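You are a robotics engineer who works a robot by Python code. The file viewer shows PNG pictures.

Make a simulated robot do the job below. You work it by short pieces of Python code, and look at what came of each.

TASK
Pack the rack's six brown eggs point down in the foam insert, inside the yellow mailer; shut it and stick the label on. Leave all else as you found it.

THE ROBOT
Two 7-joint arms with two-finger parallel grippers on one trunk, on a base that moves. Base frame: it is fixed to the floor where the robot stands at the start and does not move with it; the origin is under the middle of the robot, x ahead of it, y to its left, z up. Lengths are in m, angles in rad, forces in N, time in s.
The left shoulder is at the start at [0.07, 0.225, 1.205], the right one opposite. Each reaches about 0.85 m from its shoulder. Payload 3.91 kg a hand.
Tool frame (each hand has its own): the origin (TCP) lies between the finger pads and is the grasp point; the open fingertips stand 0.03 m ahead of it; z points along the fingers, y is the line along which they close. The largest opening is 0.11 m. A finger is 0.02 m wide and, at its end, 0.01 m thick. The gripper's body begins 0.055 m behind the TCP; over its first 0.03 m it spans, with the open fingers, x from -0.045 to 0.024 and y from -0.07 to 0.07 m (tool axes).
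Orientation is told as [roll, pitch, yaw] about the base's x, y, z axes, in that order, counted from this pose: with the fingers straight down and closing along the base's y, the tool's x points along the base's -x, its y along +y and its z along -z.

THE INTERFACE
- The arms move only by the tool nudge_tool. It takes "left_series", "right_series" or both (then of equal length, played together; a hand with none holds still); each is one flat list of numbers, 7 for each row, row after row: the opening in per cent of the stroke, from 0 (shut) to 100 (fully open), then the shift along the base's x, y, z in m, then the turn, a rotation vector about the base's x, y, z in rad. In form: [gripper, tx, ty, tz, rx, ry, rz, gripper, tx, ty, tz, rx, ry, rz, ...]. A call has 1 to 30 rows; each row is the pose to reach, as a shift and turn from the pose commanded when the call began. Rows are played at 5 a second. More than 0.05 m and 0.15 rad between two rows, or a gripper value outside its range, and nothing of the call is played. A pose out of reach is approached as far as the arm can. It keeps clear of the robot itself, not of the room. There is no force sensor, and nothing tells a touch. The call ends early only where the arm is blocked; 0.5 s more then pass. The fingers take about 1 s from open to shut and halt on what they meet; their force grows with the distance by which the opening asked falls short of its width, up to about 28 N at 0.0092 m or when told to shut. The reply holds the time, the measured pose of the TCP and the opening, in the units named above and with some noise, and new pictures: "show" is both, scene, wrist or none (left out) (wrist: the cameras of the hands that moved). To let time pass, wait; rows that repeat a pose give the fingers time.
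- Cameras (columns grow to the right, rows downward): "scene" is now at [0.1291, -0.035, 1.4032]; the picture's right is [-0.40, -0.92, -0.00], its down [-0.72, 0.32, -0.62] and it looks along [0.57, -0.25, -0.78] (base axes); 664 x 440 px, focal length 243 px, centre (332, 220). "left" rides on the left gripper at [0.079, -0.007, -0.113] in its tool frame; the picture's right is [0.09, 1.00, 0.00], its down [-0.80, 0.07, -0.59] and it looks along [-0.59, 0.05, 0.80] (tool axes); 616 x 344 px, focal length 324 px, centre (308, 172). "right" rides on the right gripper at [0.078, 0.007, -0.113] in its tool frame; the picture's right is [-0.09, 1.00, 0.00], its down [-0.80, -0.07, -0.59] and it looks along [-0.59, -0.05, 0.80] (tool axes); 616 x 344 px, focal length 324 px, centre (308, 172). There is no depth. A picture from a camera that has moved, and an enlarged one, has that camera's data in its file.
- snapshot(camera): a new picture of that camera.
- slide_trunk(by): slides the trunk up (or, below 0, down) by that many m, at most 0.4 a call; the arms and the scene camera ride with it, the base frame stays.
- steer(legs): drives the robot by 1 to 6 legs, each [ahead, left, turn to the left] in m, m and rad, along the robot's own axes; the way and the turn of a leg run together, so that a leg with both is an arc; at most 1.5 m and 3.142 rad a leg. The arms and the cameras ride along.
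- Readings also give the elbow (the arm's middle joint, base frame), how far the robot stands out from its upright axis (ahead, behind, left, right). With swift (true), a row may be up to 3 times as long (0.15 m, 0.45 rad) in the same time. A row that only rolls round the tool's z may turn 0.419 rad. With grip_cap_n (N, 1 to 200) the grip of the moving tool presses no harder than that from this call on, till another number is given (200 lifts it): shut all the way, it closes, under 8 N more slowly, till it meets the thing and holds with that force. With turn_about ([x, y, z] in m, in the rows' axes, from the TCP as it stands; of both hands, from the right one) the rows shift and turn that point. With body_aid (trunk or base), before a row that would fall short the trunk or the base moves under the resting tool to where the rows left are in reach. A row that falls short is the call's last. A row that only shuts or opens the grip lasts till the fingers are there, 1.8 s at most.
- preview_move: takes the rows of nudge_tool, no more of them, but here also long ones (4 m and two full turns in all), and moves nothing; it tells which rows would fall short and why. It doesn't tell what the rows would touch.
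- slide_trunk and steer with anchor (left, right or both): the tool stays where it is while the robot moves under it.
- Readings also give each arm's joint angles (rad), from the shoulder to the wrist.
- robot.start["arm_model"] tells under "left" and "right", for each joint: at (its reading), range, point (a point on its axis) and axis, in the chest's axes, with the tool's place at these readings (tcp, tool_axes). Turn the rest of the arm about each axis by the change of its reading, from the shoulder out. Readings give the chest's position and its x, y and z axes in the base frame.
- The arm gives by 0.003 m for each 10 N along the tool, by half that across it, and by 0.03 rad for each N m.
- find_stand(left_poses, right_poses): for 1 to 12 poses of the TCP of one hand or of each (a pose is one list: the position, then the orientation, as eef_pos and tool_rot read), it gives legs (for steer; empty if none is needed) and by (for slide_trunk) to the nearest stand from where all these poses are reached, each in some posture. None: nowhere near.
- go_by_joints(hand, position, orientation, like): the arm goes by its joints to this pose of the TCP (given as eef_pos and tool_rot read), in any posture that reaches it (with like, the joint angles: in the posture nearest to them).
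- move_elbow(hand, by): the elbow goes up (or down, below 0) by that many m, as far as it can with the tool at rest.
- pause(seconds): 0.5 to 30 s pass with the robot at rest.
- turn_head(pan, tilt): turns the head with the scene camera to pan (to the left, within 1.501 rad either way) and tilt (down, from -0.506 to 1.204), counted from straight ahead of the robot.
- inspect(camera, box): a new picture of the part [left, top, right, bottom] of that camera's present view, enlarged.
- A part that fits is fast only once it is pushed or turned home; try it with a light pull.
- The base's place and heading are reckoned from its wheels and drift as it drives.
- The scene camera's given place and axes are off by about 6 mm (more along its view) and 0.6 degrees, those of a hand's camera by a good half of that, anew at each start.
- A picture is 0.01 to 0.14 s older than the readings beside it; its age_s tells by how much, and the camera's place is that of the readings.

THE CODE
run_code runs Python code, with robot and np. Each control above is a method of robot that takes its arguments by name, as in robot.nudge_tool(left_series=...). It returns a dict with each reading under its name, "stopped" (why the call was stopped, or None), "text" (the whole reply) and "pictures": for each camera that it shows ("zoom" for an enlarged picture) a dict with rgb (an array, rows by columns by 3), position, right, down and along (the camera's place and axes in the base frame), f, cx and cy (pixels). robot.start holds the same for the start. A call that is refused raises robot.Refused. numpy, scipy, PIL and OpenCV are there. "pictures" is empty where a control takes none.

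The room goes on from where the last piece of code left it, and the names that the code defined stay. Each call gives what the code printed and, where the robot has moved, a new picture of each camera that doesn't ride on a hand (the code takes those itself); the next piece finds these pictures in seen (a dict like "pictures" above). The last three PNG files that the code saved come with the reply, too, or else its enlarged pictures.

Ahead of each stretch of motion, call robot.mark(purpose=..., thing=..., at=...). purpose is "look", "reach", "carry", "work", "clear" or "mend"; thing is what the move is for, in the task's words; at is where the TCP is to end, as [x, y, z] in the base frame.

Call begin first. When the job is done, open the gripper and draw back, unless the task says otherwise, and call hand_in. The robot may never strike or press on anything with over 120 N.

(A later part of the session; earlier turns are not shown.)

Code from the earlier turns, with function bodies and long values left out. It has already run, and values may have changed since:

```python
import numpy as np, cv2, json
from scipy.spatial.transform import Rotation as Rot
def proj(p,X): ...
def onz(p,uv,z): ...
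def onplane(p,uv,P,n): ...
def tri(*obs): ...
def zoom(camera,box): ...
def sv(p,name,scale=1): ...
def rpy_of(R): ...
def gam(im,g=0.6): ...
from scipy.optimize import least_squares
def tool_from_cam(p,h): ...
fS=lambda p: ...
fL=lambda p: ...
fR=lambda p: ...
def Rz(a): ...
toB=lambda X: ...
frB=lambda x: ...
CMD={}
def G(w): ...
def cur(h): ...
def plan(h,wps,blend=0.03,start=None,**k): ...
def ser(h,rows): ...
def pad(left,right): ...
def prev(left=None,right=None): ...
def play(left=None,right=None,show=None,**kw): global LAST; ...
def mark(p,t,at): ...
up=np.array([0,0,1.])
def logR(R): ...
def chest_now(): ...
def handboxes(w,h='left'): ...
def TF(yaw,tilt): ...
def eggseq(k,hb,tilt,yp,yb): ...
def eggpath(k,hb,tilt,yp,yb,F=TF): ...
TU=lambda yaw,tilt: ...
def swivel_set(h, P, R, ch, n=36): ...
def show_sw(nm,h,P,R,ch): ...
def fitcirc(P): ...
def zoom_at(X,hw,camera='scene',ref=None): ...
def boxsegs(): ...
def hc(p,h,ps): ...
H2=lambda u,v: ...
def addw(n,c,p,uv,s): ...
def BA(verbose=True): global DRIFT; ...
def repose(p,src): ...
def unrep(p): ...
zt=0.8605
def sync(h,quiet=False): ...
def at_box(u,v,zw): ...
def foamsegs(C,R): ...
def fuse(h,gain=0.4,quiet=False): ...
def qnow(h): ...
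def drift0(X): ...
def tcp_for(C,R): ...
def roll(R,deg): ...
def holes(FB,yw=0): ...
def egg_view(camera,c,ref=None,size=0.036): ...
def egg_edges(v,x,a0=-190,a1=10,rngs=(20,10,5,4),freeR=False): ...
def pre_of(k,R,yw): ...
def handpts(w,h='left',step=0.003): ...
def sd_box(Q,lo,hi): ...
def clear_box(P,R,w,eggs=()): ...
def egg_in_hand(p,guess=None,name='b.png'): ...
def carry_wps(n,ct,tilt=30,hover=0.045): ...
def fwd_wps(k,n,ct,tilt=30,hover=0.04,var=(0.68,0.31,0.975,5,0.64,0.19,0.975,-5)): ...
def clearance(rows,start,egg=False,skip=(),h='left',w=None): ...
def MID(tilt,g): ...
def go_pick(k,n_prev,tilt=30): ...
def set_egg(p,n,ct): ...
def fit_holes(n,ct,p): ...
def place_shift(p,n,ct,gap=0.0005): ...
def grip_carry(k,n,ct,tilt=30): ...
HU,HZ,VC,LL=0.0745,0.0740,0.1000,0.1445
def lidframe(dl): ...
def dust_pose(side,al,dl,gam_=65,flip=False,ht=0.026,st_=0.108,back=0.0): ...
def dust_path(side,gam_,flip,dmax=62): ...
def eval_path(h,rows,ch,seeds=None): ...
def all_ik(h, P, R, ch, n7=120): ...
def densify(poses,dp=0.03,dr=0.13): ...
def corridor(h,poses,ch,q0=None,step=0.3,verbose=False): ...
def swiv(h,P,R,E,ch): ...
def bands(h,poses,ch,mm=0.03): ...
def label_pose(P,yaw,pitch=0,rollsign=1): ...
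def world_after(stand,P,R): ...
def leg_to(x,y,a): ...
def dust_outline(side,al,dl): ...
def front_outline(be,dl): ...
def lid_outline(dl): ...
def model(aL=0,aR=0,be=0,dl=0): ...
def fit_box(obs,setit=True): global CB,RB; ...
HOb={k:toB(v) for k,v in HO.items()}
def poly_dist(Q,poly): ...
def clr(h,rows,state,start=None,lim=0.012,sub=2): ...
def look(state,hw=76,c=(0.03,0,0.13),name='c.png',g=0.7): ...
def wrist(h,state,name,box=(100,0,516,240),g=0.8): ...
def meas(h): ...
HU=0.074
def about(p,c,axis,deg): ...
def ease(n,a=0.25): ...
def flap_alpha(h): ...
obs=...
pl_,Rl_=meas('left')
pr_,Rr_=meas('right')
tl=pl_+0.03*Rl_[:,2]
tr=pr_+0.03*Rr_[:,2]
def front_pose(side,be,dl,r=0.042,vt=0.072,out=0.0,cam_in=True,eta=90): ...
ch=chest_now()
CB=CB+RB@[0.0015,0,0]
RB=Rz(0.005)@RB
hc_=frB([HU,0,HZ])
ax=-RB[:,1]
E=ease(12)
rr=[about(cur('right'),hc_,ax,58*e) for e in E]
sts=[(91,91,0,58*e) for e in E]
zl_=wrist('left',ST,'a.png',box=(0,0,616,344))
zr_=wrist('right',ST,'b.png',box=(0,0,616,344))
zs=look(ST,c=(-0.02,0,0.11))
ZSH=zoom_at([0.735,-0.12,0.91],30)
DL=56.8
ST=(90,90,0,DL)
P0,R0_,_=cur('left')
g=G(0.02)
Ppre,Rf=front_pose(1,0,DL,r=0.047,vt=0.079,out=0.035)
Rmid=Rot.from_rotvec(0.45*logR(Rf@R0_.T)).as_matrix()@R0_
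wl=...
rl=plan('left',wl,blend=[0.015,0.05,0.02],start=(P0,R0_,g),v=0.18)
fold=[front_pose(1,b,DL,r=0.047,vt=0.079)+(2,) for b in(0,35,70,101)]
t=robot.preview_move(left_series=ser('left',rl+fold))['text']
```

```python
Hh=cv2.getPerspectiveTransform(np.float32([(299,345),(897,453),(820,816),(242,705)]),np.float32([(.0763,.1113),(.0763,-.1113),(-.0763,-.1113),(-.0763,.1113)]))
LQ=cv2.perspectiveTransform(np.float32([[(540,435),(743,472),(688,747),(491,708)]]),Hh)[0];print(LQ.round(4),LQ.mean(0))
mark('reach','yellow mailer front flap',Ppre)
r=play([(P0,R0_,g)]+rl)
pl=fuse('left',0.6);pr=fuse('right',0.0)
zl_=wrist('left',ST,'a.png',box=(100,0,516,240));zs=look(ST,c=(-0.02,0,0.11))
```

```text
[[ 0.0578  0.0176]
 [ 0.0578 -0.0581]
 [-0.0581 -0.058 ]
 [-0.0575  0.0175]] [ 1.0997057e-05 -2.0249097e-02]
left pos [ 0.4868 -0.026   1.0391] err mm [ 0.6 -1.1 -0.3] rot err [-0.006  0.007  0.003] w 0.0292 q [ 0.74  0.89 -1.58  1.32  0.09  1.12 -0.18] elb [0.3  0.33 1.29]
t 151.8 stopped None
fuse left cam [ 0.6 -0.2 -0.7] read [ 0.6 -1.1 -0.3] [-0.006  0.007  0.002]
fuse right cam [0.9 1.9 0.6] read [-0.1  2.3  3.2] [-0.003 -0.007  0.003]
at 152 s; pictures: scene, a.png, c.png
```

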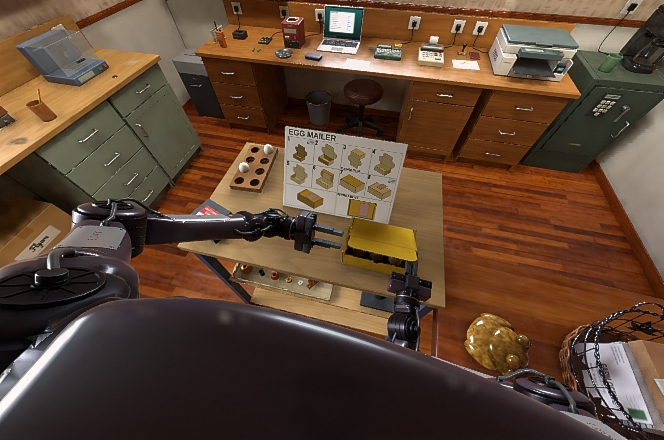

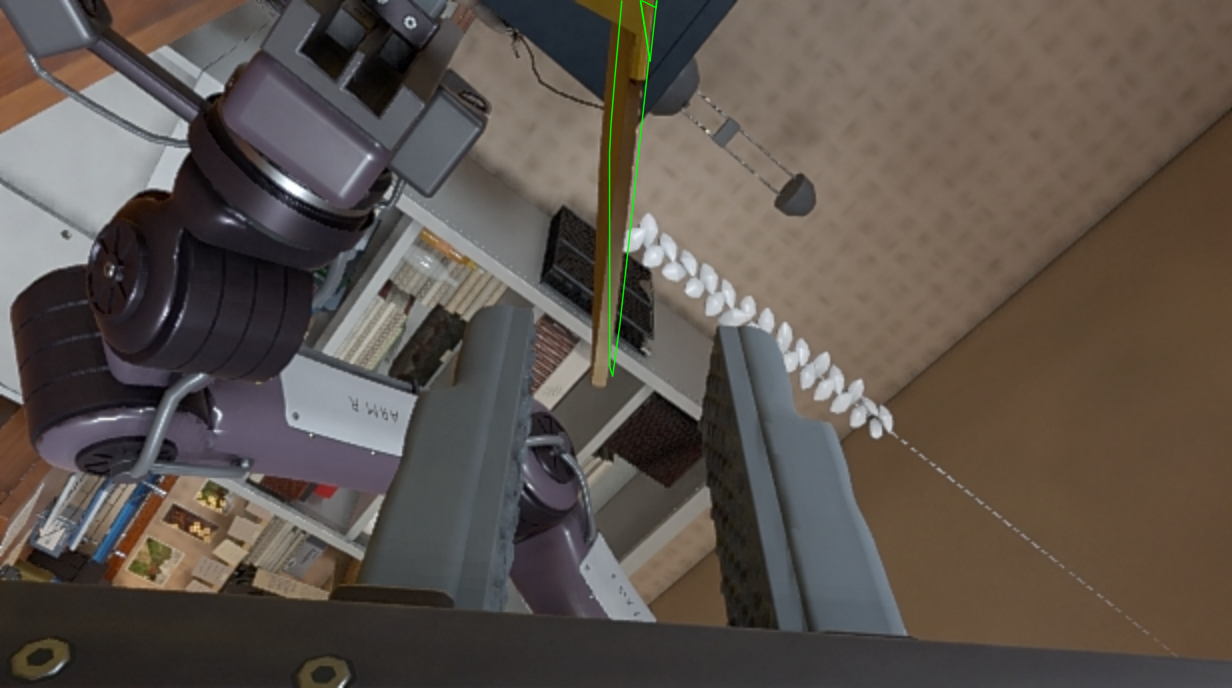

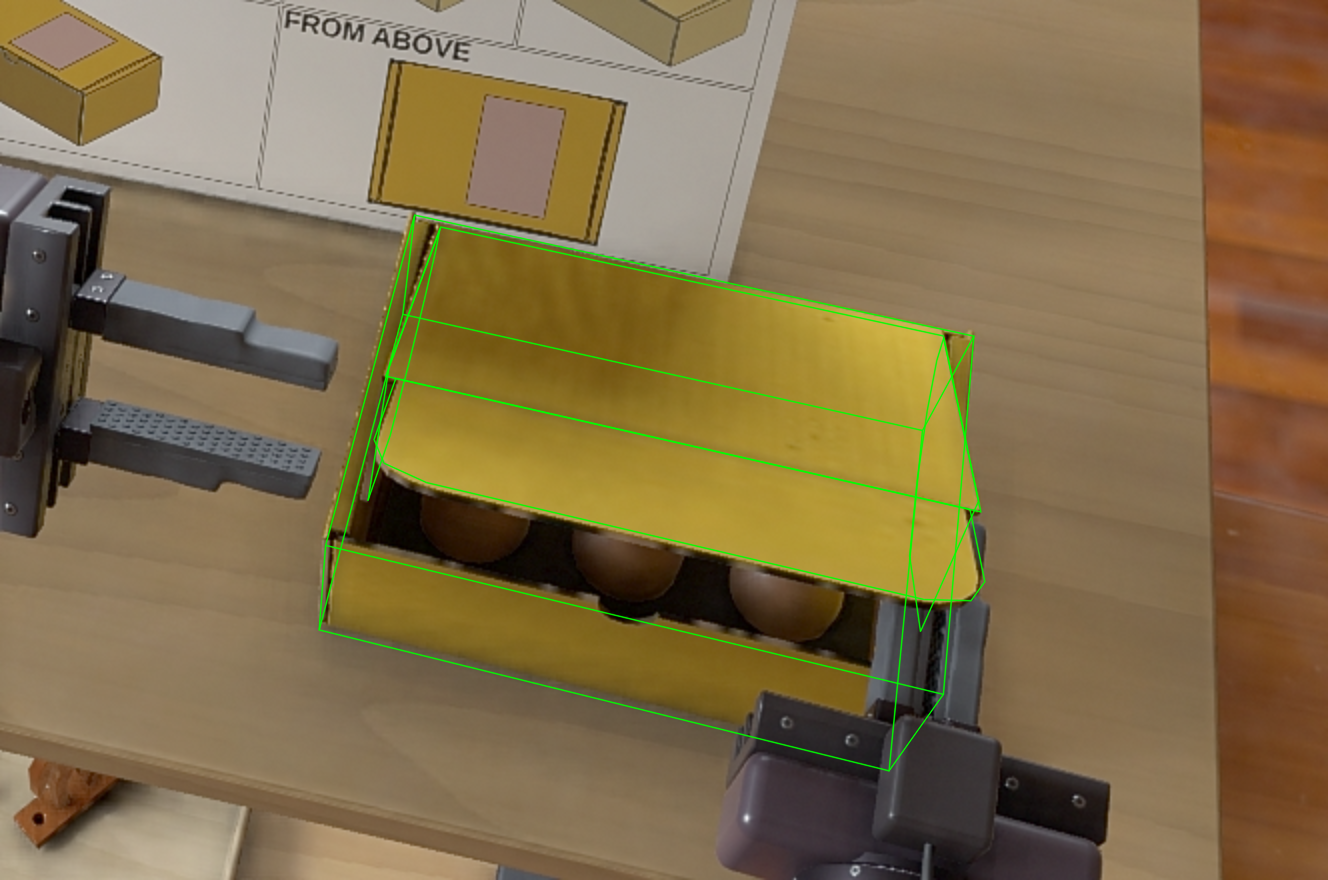

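```python
Pc,Rc_=tool_from_cam(zl_ if False else pl,'left')
for nm,uv,v in(('tip',(599,386),0.0775),('ear',(640,78),0.1)):
    X=onplane(zl_,H2(*uv),frB([0,v,0]),RB[:,1]);print(nm,toB(X).round(4),(Rc_.T@(X-Pc)).round(4))
print('model tip',toB(front_outline(0,DL)[3]).round(4))
Pg,Rg=front_pose(1,0,DL,r=0.047,vt=0.079);Pg=Pg+Rg@[-0.001,-0.0018,0]
rl=plan('left',[(Pg,Rg,G(0.016))],v=0.08,n=4)
mark('reach','yellow mailer front flap',Pg)
play(rl);r=play([(Pg,Rg,0)],grip_cap_n=6)
pl=fuse('left',0.4)
zl_=wrist('left',(90,90,0,57.4),'a.png',box=(100,0,516,240))
def press_pose(u,v,z,yaw,tilt):
    R=TU(yaw,tilt);return frB([u,v,z])-R@np.array([0.0096*0.9,0,0.0297]),R
def lid_top(s,dl):
    es,en=lidframe(dl);return np.array([HU,0,HZ])+s*es-0.0012*en
P0,R0_,_=cur('right')
for yw,tl in((10,45),(20,35),(0,50)):
    q=lid_top(0.11,57);ps=[(P0-0.04*R0_[:,2],R0_,20),(frB([-0.10,-0.16,0.17]),TU(yw,70),10),press_pose(q[0]-0.01,-0.03,q[2]+0.06,yw,tl)+(0,),press_pose(q[0],-0.03,q[2],yw,tl)+(0,),press_pose(-0.04,-0.03,0.076,yw,tl)+(0,)]
    print(yw,tl,corridor('right',[cur('right')]+ps,chest_now(),q0=qnow('right')),robot.preview_move(right_series=ser('right',ps))['text'])
```

```text
tip [-0.1077  0.0775  0.1905] [-0.0252 -0.0023  0.0664]
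ear [-0.0497  0.1     0.1534] [ 0.0436 -0.001   0.0438]
model tip [-0.103   0.0765  0.1898]
left pos [ 0.4823 -0.0587  1.0391] err mm [1.5 0.8 0.7] rot err [-0.001  0.001 -0.001] w 0.0182 q [ 0.75  0.84 -1.59  1.35  0.08  1.04 -0.19] elb [0.3  0.31 1.28]
t 153.3 stopped None
left pos [ 0.482  -0.0591  1.0392] err mm [1.2 0.4 0.8] rot err [-0.001 -0.001 -0.001] w 0.0026 q [ 0.75  0.84 -1.59  1.35  0.08  1.04 -0.19] elb [0.3  0.31 1.28]
t 154.5 stopped None
fuse left cam [-1.1 -0.3  0.5] read [1.2 0.4 0.8] [-0.002 -0.002 -0.001]
10 45 (0.2, [0.3, 0.4, -1.5, 1.1, 1.3, -0.1, 0.8], [0.1, 0.5, -0.9, 1.7, 0.1, -0.8, 0.6]) every row is in reach
20 35 (0.2, [0.3, 0.4, -1.5, 1.1, 1.3, -0.1, 0.8], [0.2, 0.4, -0.7, 1.7, -0.4, -0.9, 0.7]) every row is in reach
0 50 (0.2, [0.3, 0.4, -1.5, 1.1, 1.3, -0.1, 0.8], [0.2, 0.5, -1.1, 1.7, 0.5, -0.8, 0.6]) every row is in reach
at 155 s; pictures: scene, a.png
```

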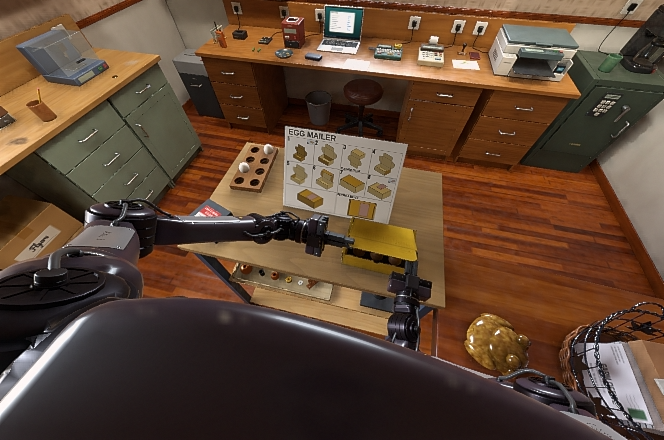

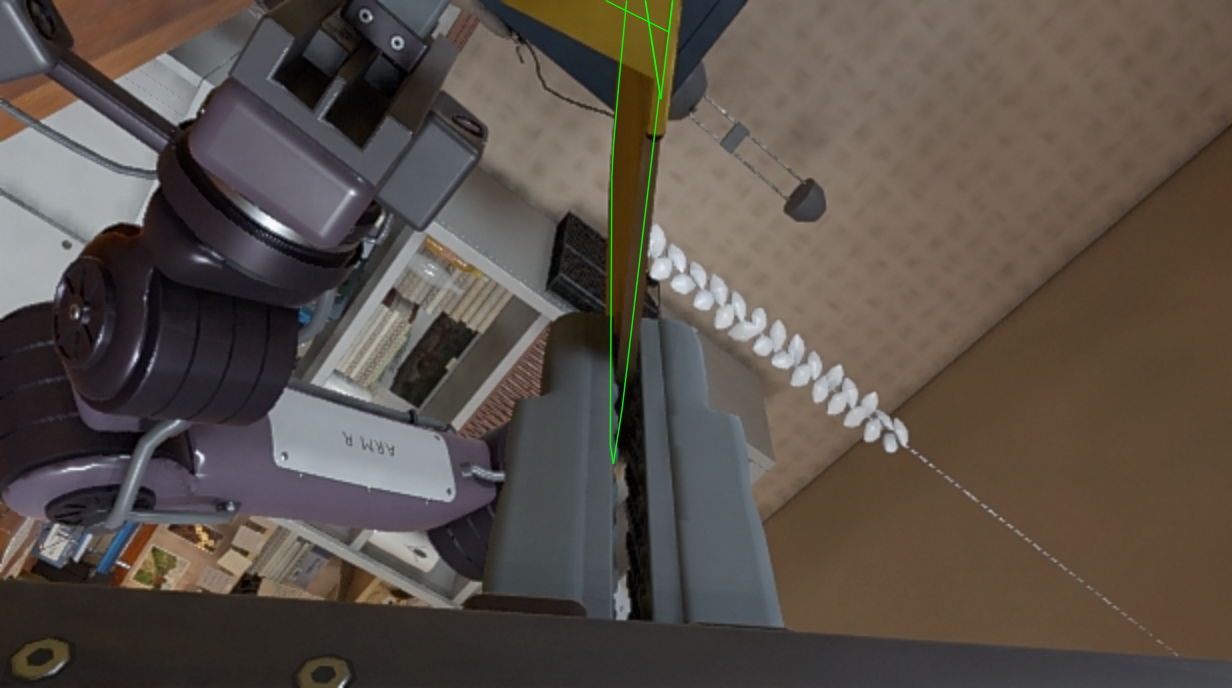

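```python
LL=0.1465
Pm,Rm=meas('left');CMD['left'].update(P=Pm,R=Rm)
cre=Pm+Rm@[0.044,0,0];print('crease',toB(cre).round(4),np.hypot(*(toB(cre)[[0,2]]-[HU,HZ])))
DL=np.degrees(np.arctan2(HU-toB(cre)[0],toB(cre)[2]-HZ));xb=RB.T@Rm[:,0];psi=np.degrees(np.arctan2(-xb[2],xb[0]));print('delta',DL,'psi',psi,'beta',90-DL-psi)
be0=90-DL-psi
ax=-RB[:,1];E=np.r_[np.zeros(4),ease(14)]
rl=[about(cur('left'),cre,ax,(102-be0)*e) for e in E]
P0,R0_,_=cur('right');g=G(0.02);q=lid_top(0.112,DL)
Pp,Rp_=press_pose(q[0]-0.008,-0.03,q[2]+0.016,10,45)
wr=[(P0-0.04*R0_[:,2]+up*0.003,R0_,g),(frB([-0.125,-0.15,0.155]),TU(5,72),g),(frB([-0.075,-0.07,0.215]),Rp_,G(0.008)),(Pp,Rp_,0)]
rr=[(P0,R0_,g)]+plan('right',wr,blend=[0.015,0.05,0.04],start=(P0,R0_,g),v=0.18,n=17)
sts=[(90,90,be0+(102-be0)*e,DL) for e in E]
clr('left',rl,sts,sub=1,lim=0.02);clr('right',rr,sts,start=(P0,R0_,g),lim=0.02);t=prev(rl,rr)
```

```text
crease [-0.0514  0.1089  0.1546] 0.1490195942903684
delta 57.27815376266931 psi 33.047528270594924 beta -0.3256820332642363
clear left {'dL': (2.4, 17), 'front': (-1.5, 0)}
clear right {'dR': (7.6, 1), 'front': (6.6, 9), 'lid': (6.0, 17)}
PREVIEW every row is in reach
at 155 s; pictures: scene
```

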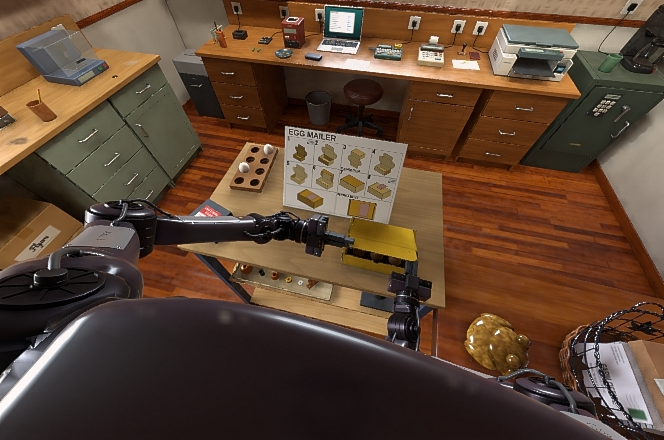

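```python
Pp,Rp_=press_pose(q[0]-0.010,-0.035,q[2]+0.024,10,45)
wr=[(P0-0.04*R0_[:,2]+up*0.003,R0_,g),(frB([-0.13,-0.165,0.155]),TU(5,72),g),(frB([-0.08,-0.085,0.222]),Rp_,G(0.008)),(Pp,Rp_,0)]
rr=[(P0,R0_,g)]+plan('right',wr,blend=[0.015,0.05,0.04],start=(P0,R0_,g),v=0.18,n=17)
c=clr('right',rr,sts,start=(P0,R0_,g),lim=0.02);t=prev(rl,rr);assert c>0.005 and 'every row' in t
mark('work','yellow mailer front flap',rl[-1][0])
r=play(rl,rr)
for h in('left','right'):
    P,R=meas(h);print(h,((P-CMD[h]['P'])*1000).round(1))
ST=(90,90,102,DL)
zl_=wrist('left',ST,'a.png',box=(130,0,486,200),g=0.6);zr_=wrist('right',ST,'b.png',box=(0,0,616,344));zs=look(ST,c=(-0.03,0,0.1),hw=60)
```

```text
clear right {'dR': (7.6, 1), 'front': (13.5, 16), 'lid': (11.6, 17)}
PREVIEW every row is in reach
Traceback (most recent call last):
  File "code84", line 7, in <module>
    r=play(rl,rr)
  File "code15", line 72, in play
    r=robot.nudge_tool(**k);LAST=r
Refused: row 9 steps farther than a row can; nothing moved
at 155 s; pictures: scene
```

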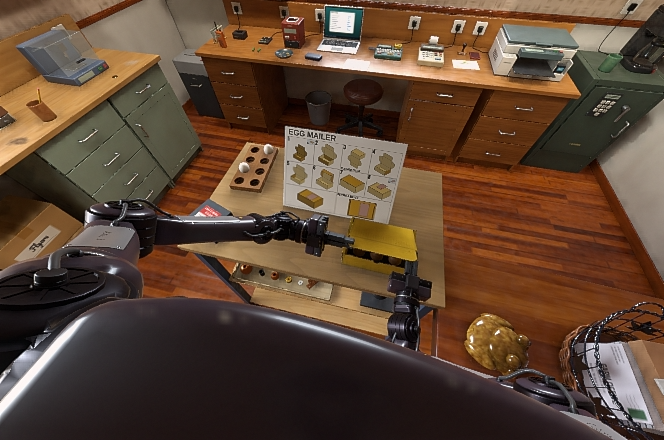

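```python
E=np.r_[np.zeros(4),ease(17)]
rl=[about(cur('left'),cre,ax,(102-be0)*e) for e in E];sts=[(90,90,be0+(102-be0)*e,DL) for e in E]
rr=[(P0,R0_,g)]+plan('right',wr,blend=[0.015,0.05,0.04],start=(P0,R0_,g),v=0.18,n=18);rr=pad(rl,rr)[1]
c=clr('right',rr,sts,start=(P0,R0_,g),lim=0.02);t=prev(rl,rr);assert c>0.005 and 'every row' in t
mark('work','yellow mailer front flap',rl[-1][0])
r=play(rl,rr)
for h in('left','right'):
    P,R=meas(h);print(h,((P-CMD[h]['P'])*1000).round(1))
ST=(90,90,102,DL)
zl_=wrist('left',ST,'a.png',box=(130,0,486,200),g=0.6);zr_=wrist('right',ST,'b.png',box=(0,0,616,344));zs=look(ST,c=(-0.03,0,0.1),hw=60)
```

```text
clear right {'dR': (7.6, 1), 'front': (13.4, 17), 'lid': (11.6, 18)}
PREVIEW every row is in reach
left pos [ 0.5017 -0.0614  0.9738] err mm [-0.2  0.3 -0.1] rot err [-0.006  0.009 -0.   ] w 0.0099 q [ 0.73  0.52 -1.86  0.81  0.8   1.18 -1.43] elb [0.32 0.23 1.23]
right pos [ 0.5105 -0.2113  1.0486] err mm [0.8 0.  1.4] rot err [0.002 0.002 0.004] w 0.0 q [ 0.57  0.75 -1.22  1.95 -0.18 -0.96  1.26] elb [ 0.17 -0.53  1.25]
t 160.6 stopped None
left [-0.1 -0.4  0. ]
right [ 0.4 -0.3  0.6]
at 161 s; pictures: scene, a.png, b.png, c.png
```

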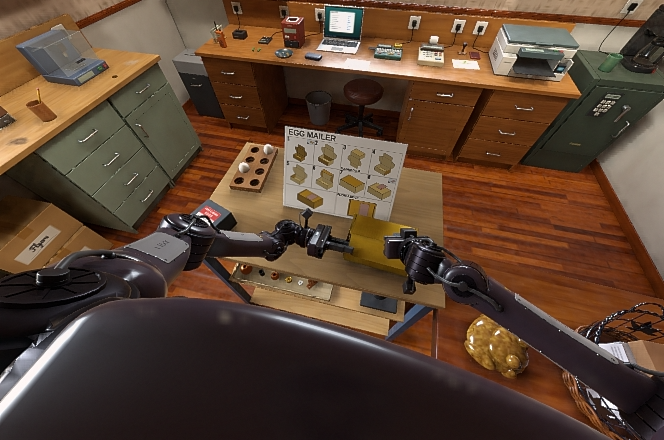

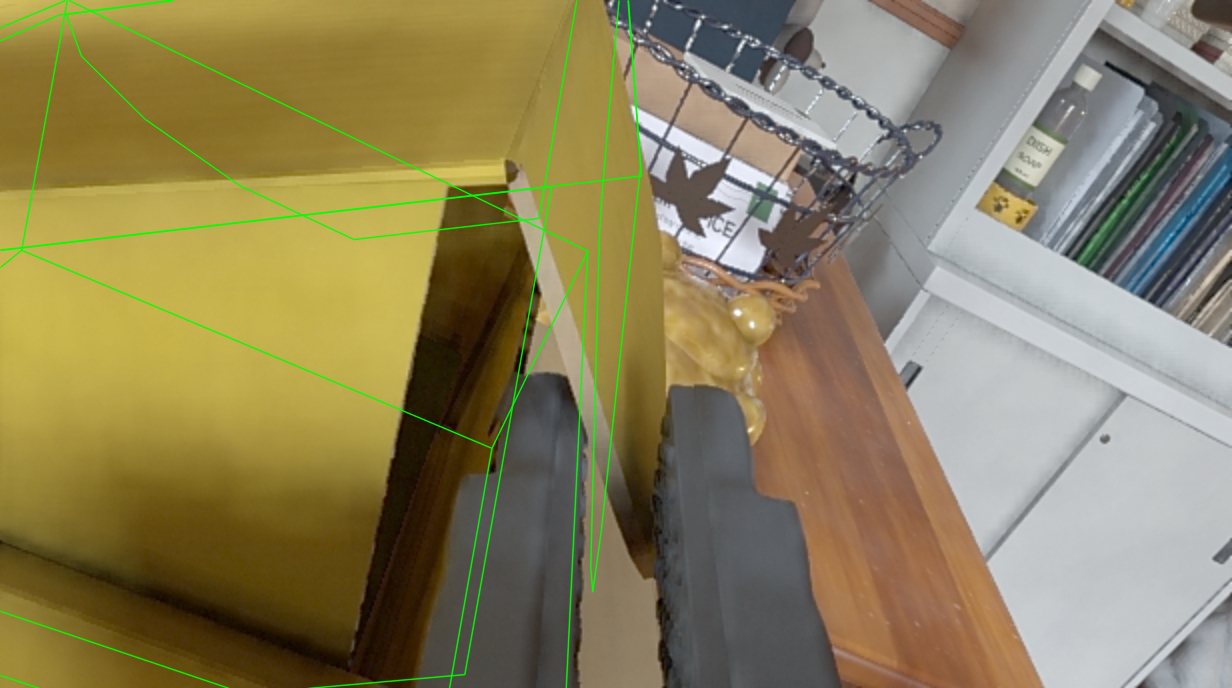

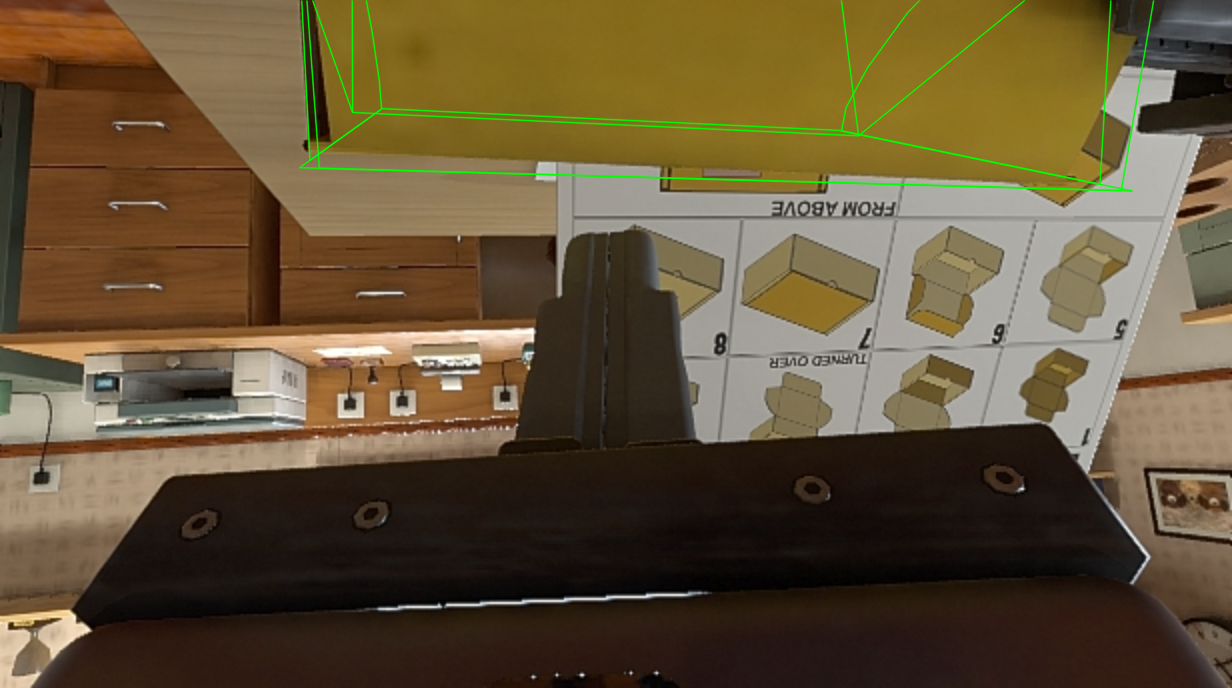

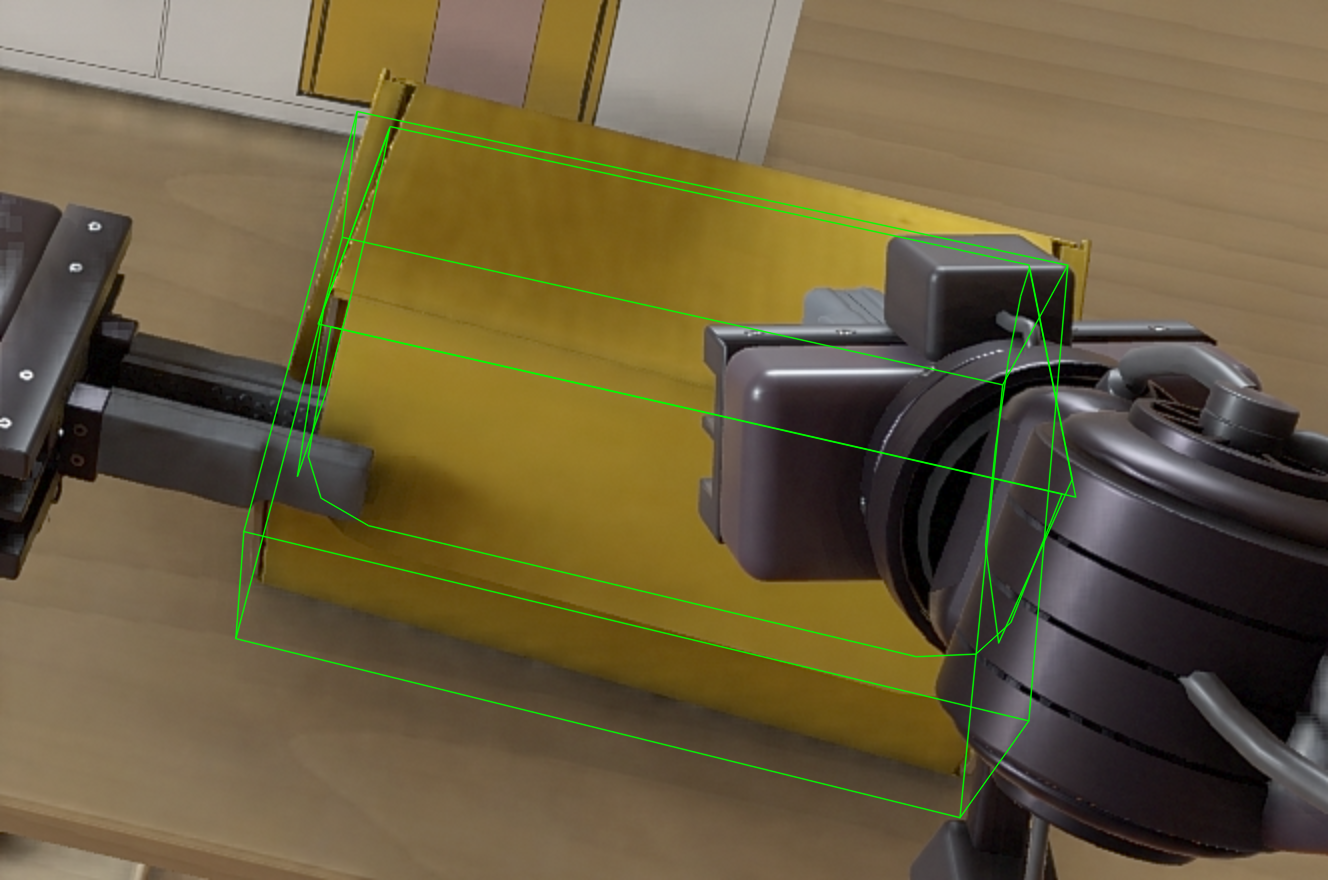

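```python
obs=[(zs,H2(384,69),(0.0763,0.1113,0.075)),(zs,H2(1090,241),(0.0763,-0.1113,0.075)),(zs,H2(260,582),(-0.0763,0.1113,0.0))]
fit_box(obs,False)
P0,R0_,_=cur('left')
mark('mend','yellow mailer front flap',P0)
r=play([(P0,R0_,0),(P0,R0_,0)],grip_cap_n=200)
for h in('left','right'):
    P,R=meas(h);print(h,((P-CMD[h]['P'])*1000).round(1))
zl_=wrist('left',ST,'a.png',box=(130,0,486,200),g=0.6);zs=look(ST,c=(-0.03,0,0.1),hw=60)
```

```text
box shift [ 0.0151 -0.0052 -0.0315] res mm [ 1.4 -0.1  0.1 -1.1 -1.9  1.1 -1.6]
left pos [ 0.5021 -0.0615  0.9736] err mm [ 0.2  0.2 -0.3] rot err [-0.006  0.009  0.008] w 0.0021 q [ 0.73  0.52 -1.86  0.81  0.8   1.17 -1.43] elb [0.32 0.24 1.23]
t 162.2 stopped None
left [-0.1 -0.7 -0.4]
right [0.4 0.1 0.6]
at 162 s; pictures: scene, a.png, c.png
```

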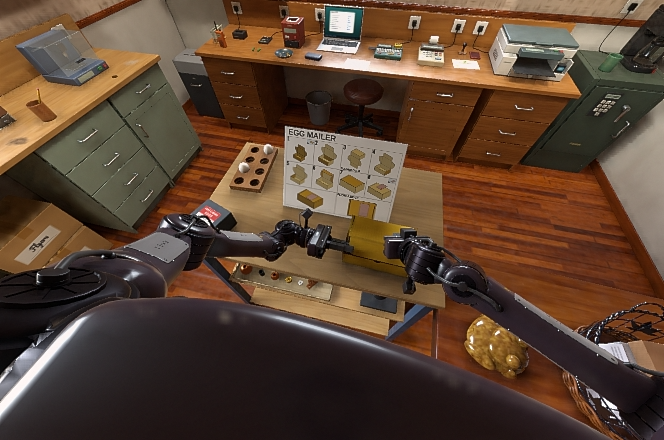

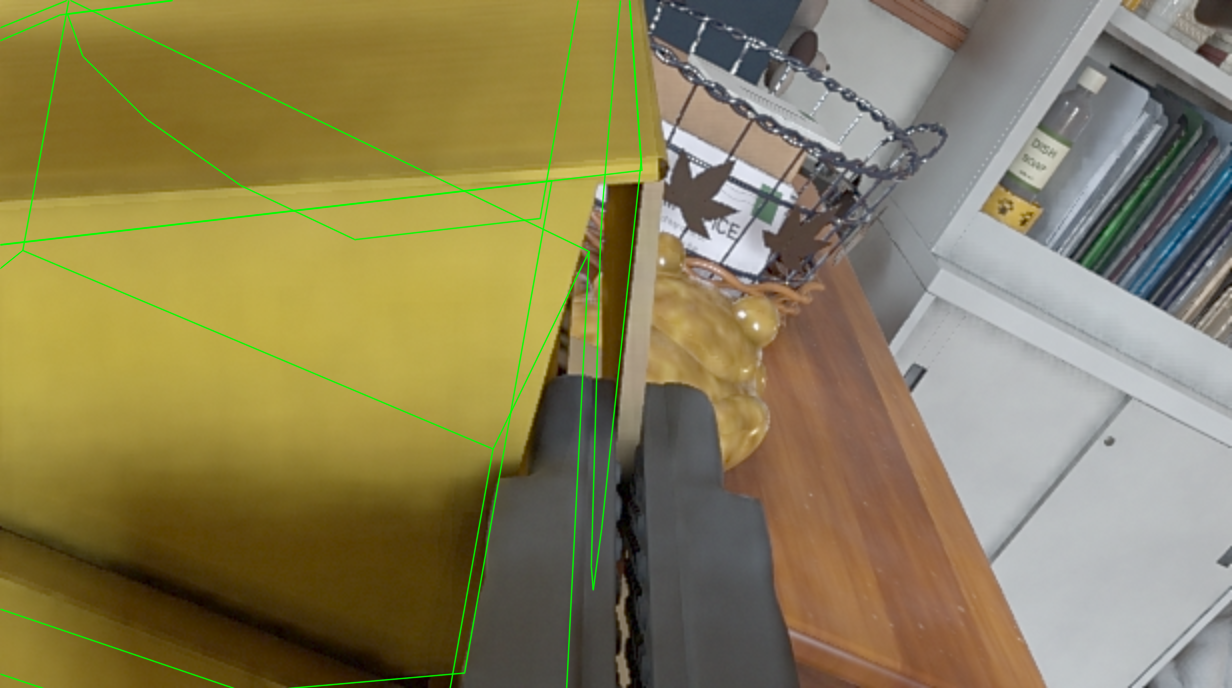

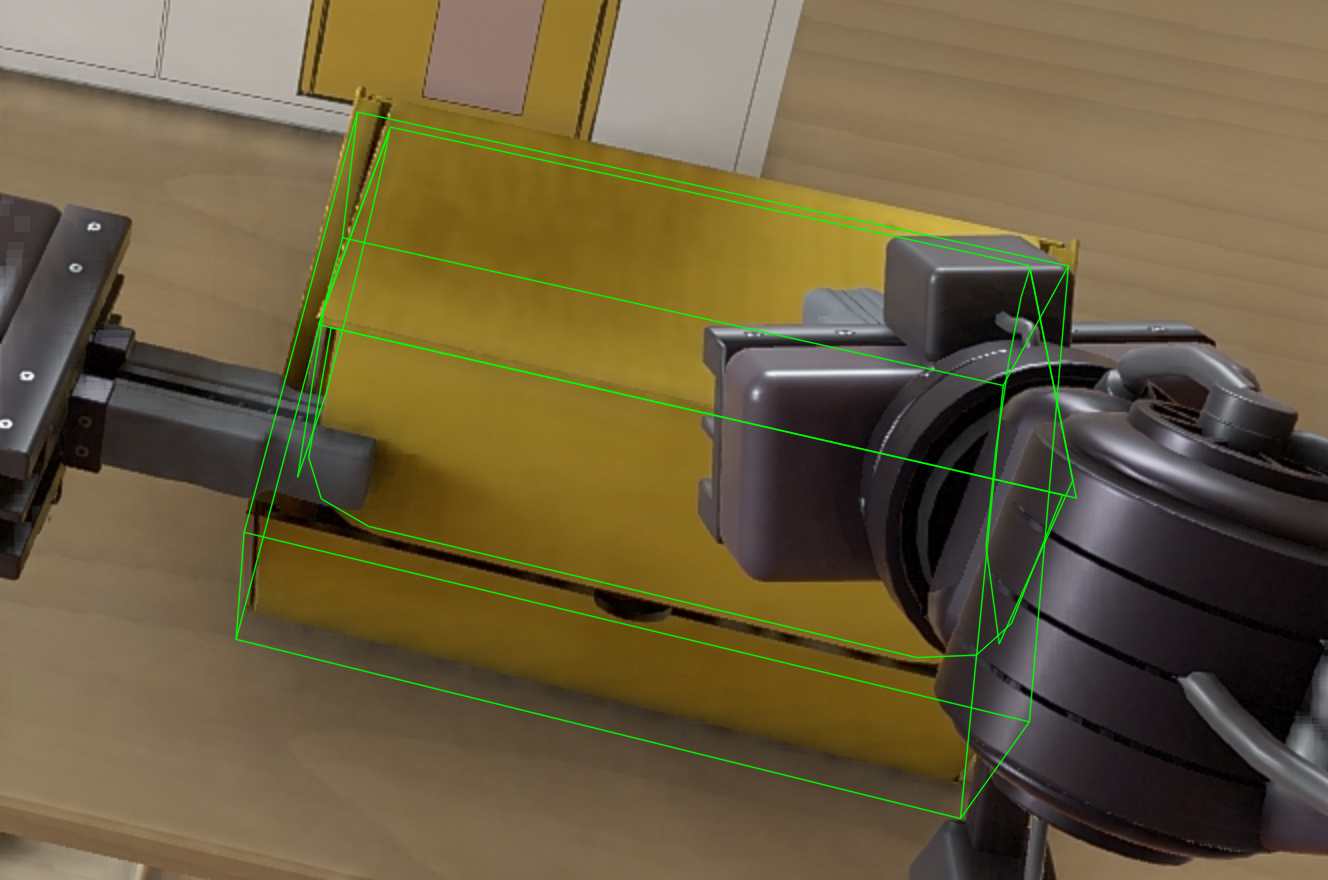

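```python
obs=[(zs,H2(356,89),(0.0763,0.1113,0.075)),(zs,H2(1079,241),(0.0763,-0.1113,0.075)),(zs,H2(251,609),(-0.0763,0.1113,0.0)),(zs,H2(249,497),(-0.0763,0.1113,0.075))]
fit_box(obs,False)
z1=fL(zoom('left',[260,40,350,160]));sv(gam(z1['rgb'],0.5),'a.png',2)
z2=fS(zoom_at(frB([-0.07,0.055,0.085]),24));sv(gam(z2['rgb'],0.55),'c.png',2)
z3=fR(zoom('right',[380,0,616,130]));sv(gam(z3['rgb'],0.55),'b.png',2)
Pm,Rm=tool_from_cam(robot.snapshot(camera='left')['pictures']['left'],'left')
print('tip',toB(Pm+Rm@[-0.022,0,0]).round(4),'crease',toB(Pm+Rm@[0.044,0,0]).round(4))
X=onplane(zl_,H2(663,160),frB([0,0.1,0]),RB[:,1]);print('ear',toB(X).round(4),(Rm.T@(X-Pm)).round(4))
```

```text
box shift [ 0.01   -0.0015 -0.0048] res mm [ 3.6 -0.9 -1.9 -0.  -2.2 -0.   1.3  1.1 -0.2]
tip [-0.075   0.1075  0.0924] crease [-0.0512  0.108   0.1539]
ear [-0.0507  0.1     0.1551] [ 0.0452 -0.0001  0.008 ]
at 162 s; pictures: a.png, c.png, b.png
```

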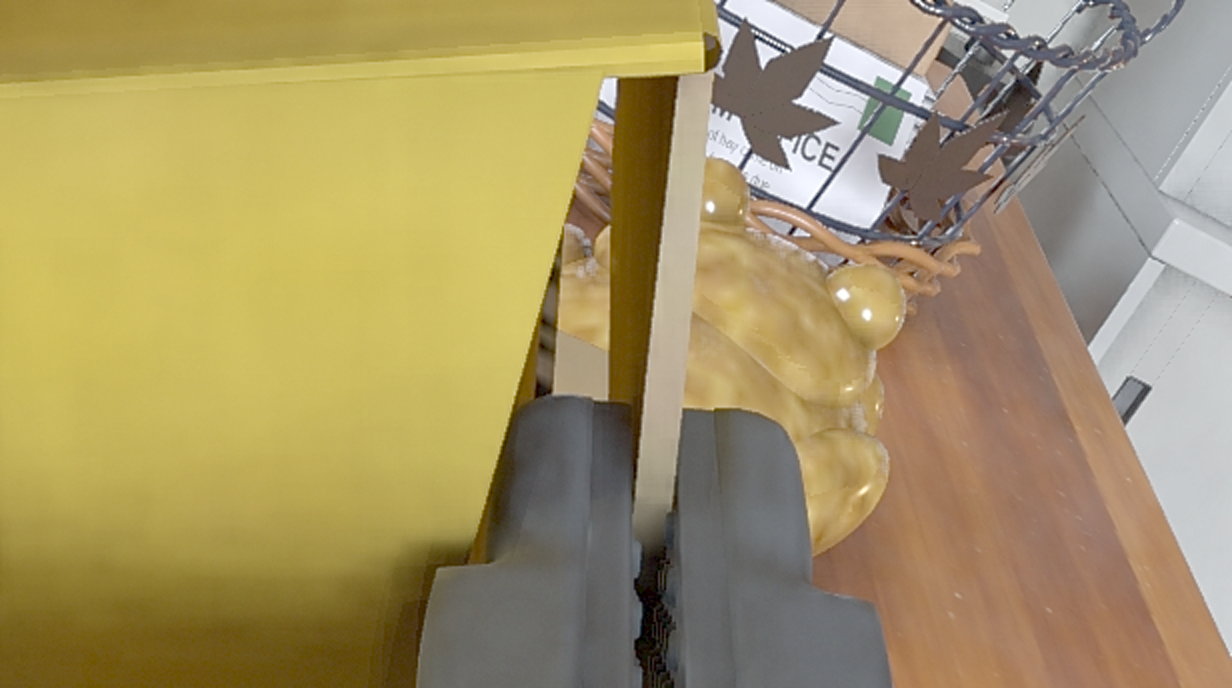

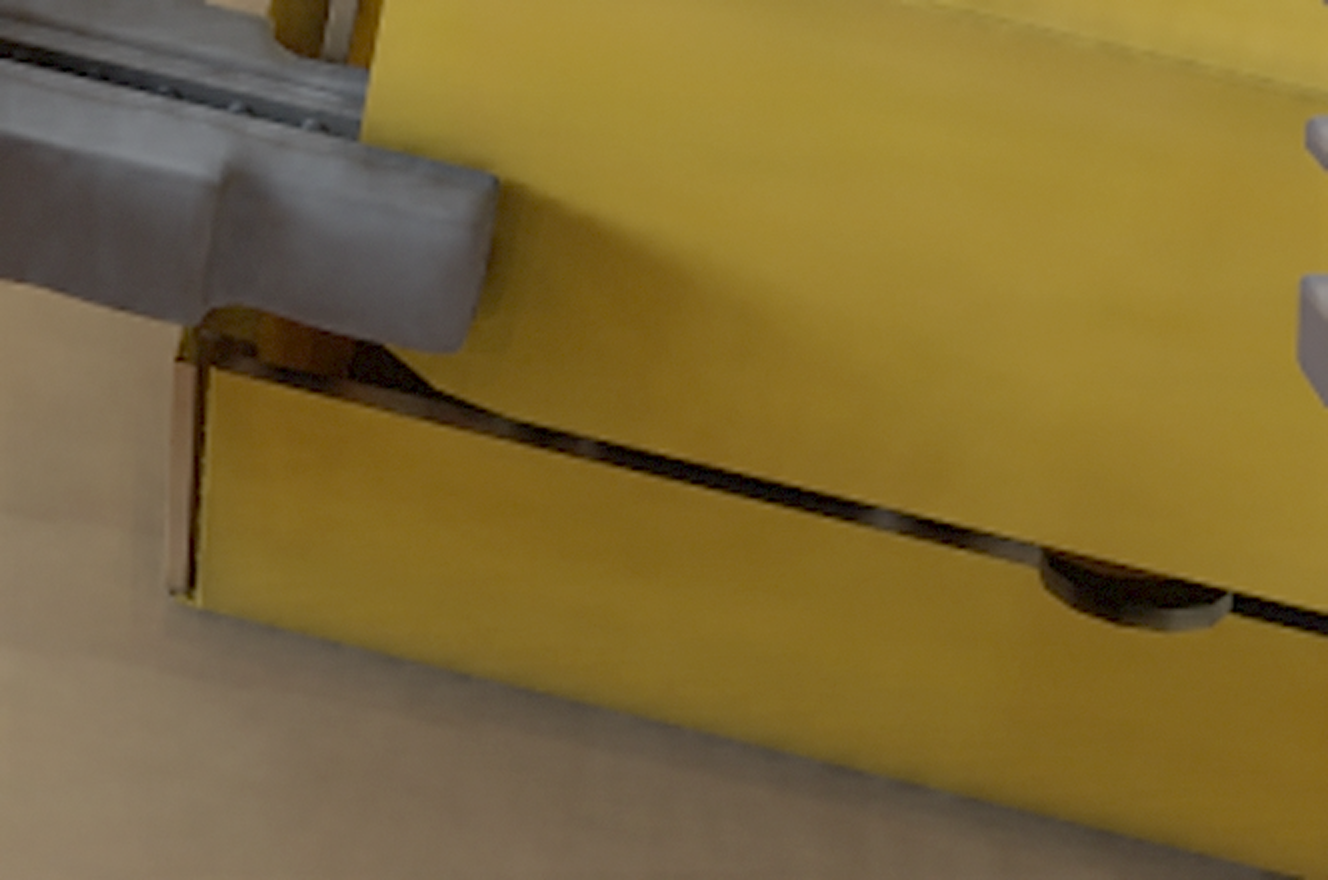

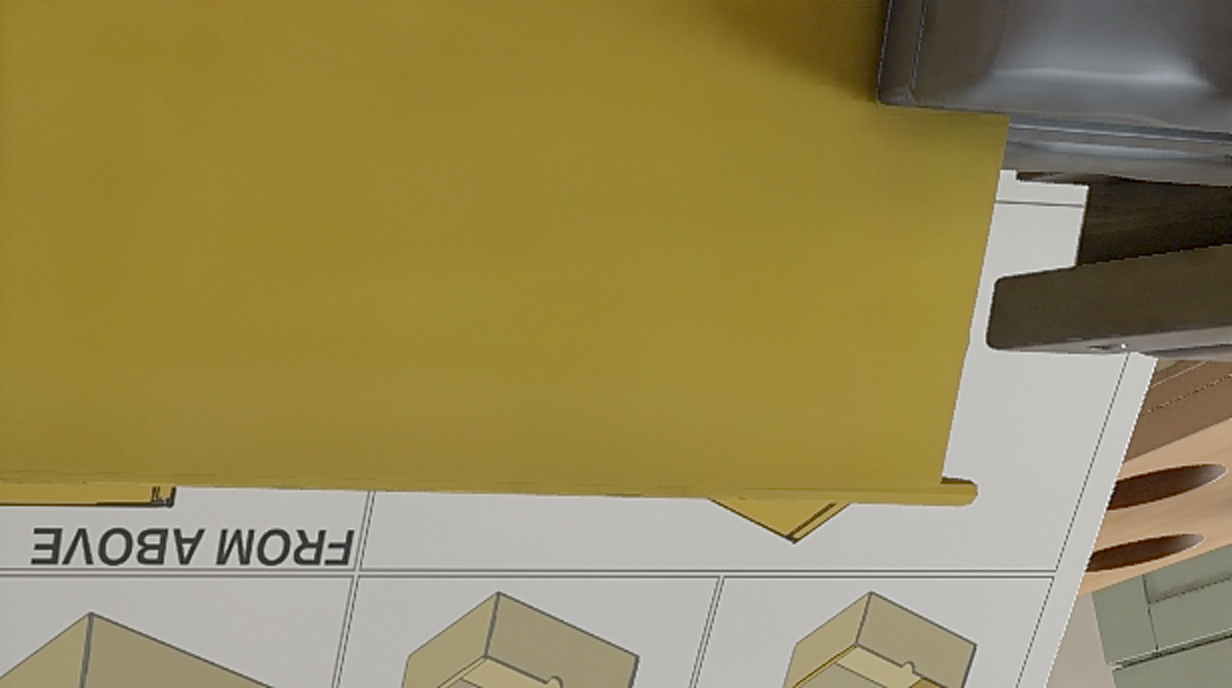

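```python
def tl(p,uv,zt_): 
    X=onplane(p,uv,Pm+Rm@[0,0,zt_],Rm[:,2]);return Rm.T@(X-Pm)
for uv in((603,78),(557,258),(515,415),(495,510),(470,600)): print(uv,tl(z1,H2(*uv),0.0075).round(4))
print('lid edge',[tl(zl_,H2(*uv),0.0075).round(4) for uv in((660,170),(0,208))])
# full pose of the body from the scene picture, with pitch
pts=[((356,89),(0.0763,0.1113,0.075)),((1079,241),(0.0763,-0.1113,0.075)),((251,609),(-0.0763,0.1113,0.0)),((249,497),(-0.0763,0.1113,0.075)),((597,590),(-0.0763,0.0113,0.074)),((671,609),(-0.0763,-0.0113,0.074))]
def body(x,X):
    piv=np.array([-0.0763,0,0]);Rt=Rot.from_euler('y',-x[3]).as_matrix();return frB(Rz(x[2])@(piv+Rt@(np.array(X)-piv))+[x[0],x[1],0])
s=least_squares(lambda x:np.concatenate([proj(zs,body(x,X))-H2(*u) for u,X in pts]),np.zeros(4),x_scale=.001);print(s.x.round(4),np.degrees(s.x[3]),s.fun.round(1))
print('hinge',toB(body(s.x,(HU,0.1,HZ))).round(4),'wall top',toB(body(s.x,(-0.0752,0.1,0.075))).round(4))
print('wall in hand camera',[toB(onz(z1,H2(*u),zt+0.075)).round(4) for u in((562,260),(553,390))])
print('side wall',[toB(onz(zl_,H2(*u),zt+0.077)).round(4) for u in((0,527),(400,688),(0,562),(290,688))])
```

```text
(603, 78) [ 0.0423 -0.0066  0.0075]
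(557, 258) [ 0.0303 -0.0087  0.0075]
(515, 415) [ 0.0186 -0.0109  0.0075]
(495, 510) [ 0.0109 -0.0119  0.0075]
(470, 600) [ 0.0031 -0.0134  0.0075]
lid edge [array([ 0.0443, -0.0003,  0.0075]), array([ 0.0341, -0.0695,  0.0075])]
[ 0.0099 -0.0003 -0.0029  0.01  ] 0.5738923128475419 [ 4.9 -1.4 -2.6 -0.5 -3.3  0.5  1.6  3.4 -1.5 -1.   1.  -0.9]
hinge [0.0835 0.0994 0.0755] wall top [-0.0657  0.0999  0.075 ]
wall in hand camera [array([-0.0723, -0.0729,  0.075 ]), array([-0.0724, -0.0238,  0.075 ])]
side wall [array([0.0043, 0.0993, 0.077 ]), array([-0.0505,  0.1029,  0.077 ]), array([0.0016, 0.1056, 0.077 ]), array([-0.0365,  0.11  ,  0.077 ])]
at 162 s; pictures: none, as the robot has not moved
```

```python
crb=np.array([-0.0512,0,0.154]);ph=np.radians(31)
qq=crb+0.027*np.array([np.cos(ph),0,-np.sin(ph)])+0.002*np.array([np.sin(ph),0,np.cos(ph)])
Pm_r,Rm_r=meas('right');CMD['right'].update(P=Pm_r,R=Rm_r)
Pp,Rp_=press_pose(qq[0],-0.04,qq[2],10,42)
rr=plan('right',[(Pp,Rp_,0)],v=0.06,v1=0.02)
mark('work','yellow mailer lid',Pp)
play(right=rr)
Pm,Rm=meas('left');CMD['left'].update(P=Pm,R=Rm)
g=G(0.007);Po=Pm+Rm@[0,0.0025,0]
Pout=Po+Rm@[0,0.004,-0.036]
rl=[(Pm+Rm@[0,0.001,0],Rm,g),(Po,Rm,g),(Po,Rm,g)]+plan('left',[(Po+Rm@[0,0.001,-0.02],Rm,g),(Pout,Rm,g)],start=(Po,Rm,g),v=0.08,blend=0.005)
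mark('clear','yellow mailer front flap',Pout)
r=play(rl)
ST=(90,90,80,58)
zl_=wrist('left',None,'a.png',box=(100,0,516,240),g=0.6);zr_=wrist('right',None,'b.png',box=(0,0,616,344));zs=look(ST,c=(-0.03,0,0.1),hw=60)
```

```text
right pos [ 0.5148 -0.216   1.0333] err mm [1.7 0.3 3.1] rot err [ 0.007 -0.005 -0.001] w 0.0 q [ 0.56  0.73 -1.18  1.9  -0.27 -0.94  1.3 ] elb [ 0.17 -0.52  1.24]
t 163.0 stopped None
left pos [ 0.5    -0.0269  0.976 ] err mm [ 0.3 -0.9  0.6] rot err [ 0.001 -0.007 -0.003] w 0.008 q [ 0.71  0.59 -1.83  0.82  0.83  1.23 -1.42] elb [0.31 0.26 1.24]
t 165.5 stopped None
at 165 s; pictures: scene, a.png, b.png, c.png
```

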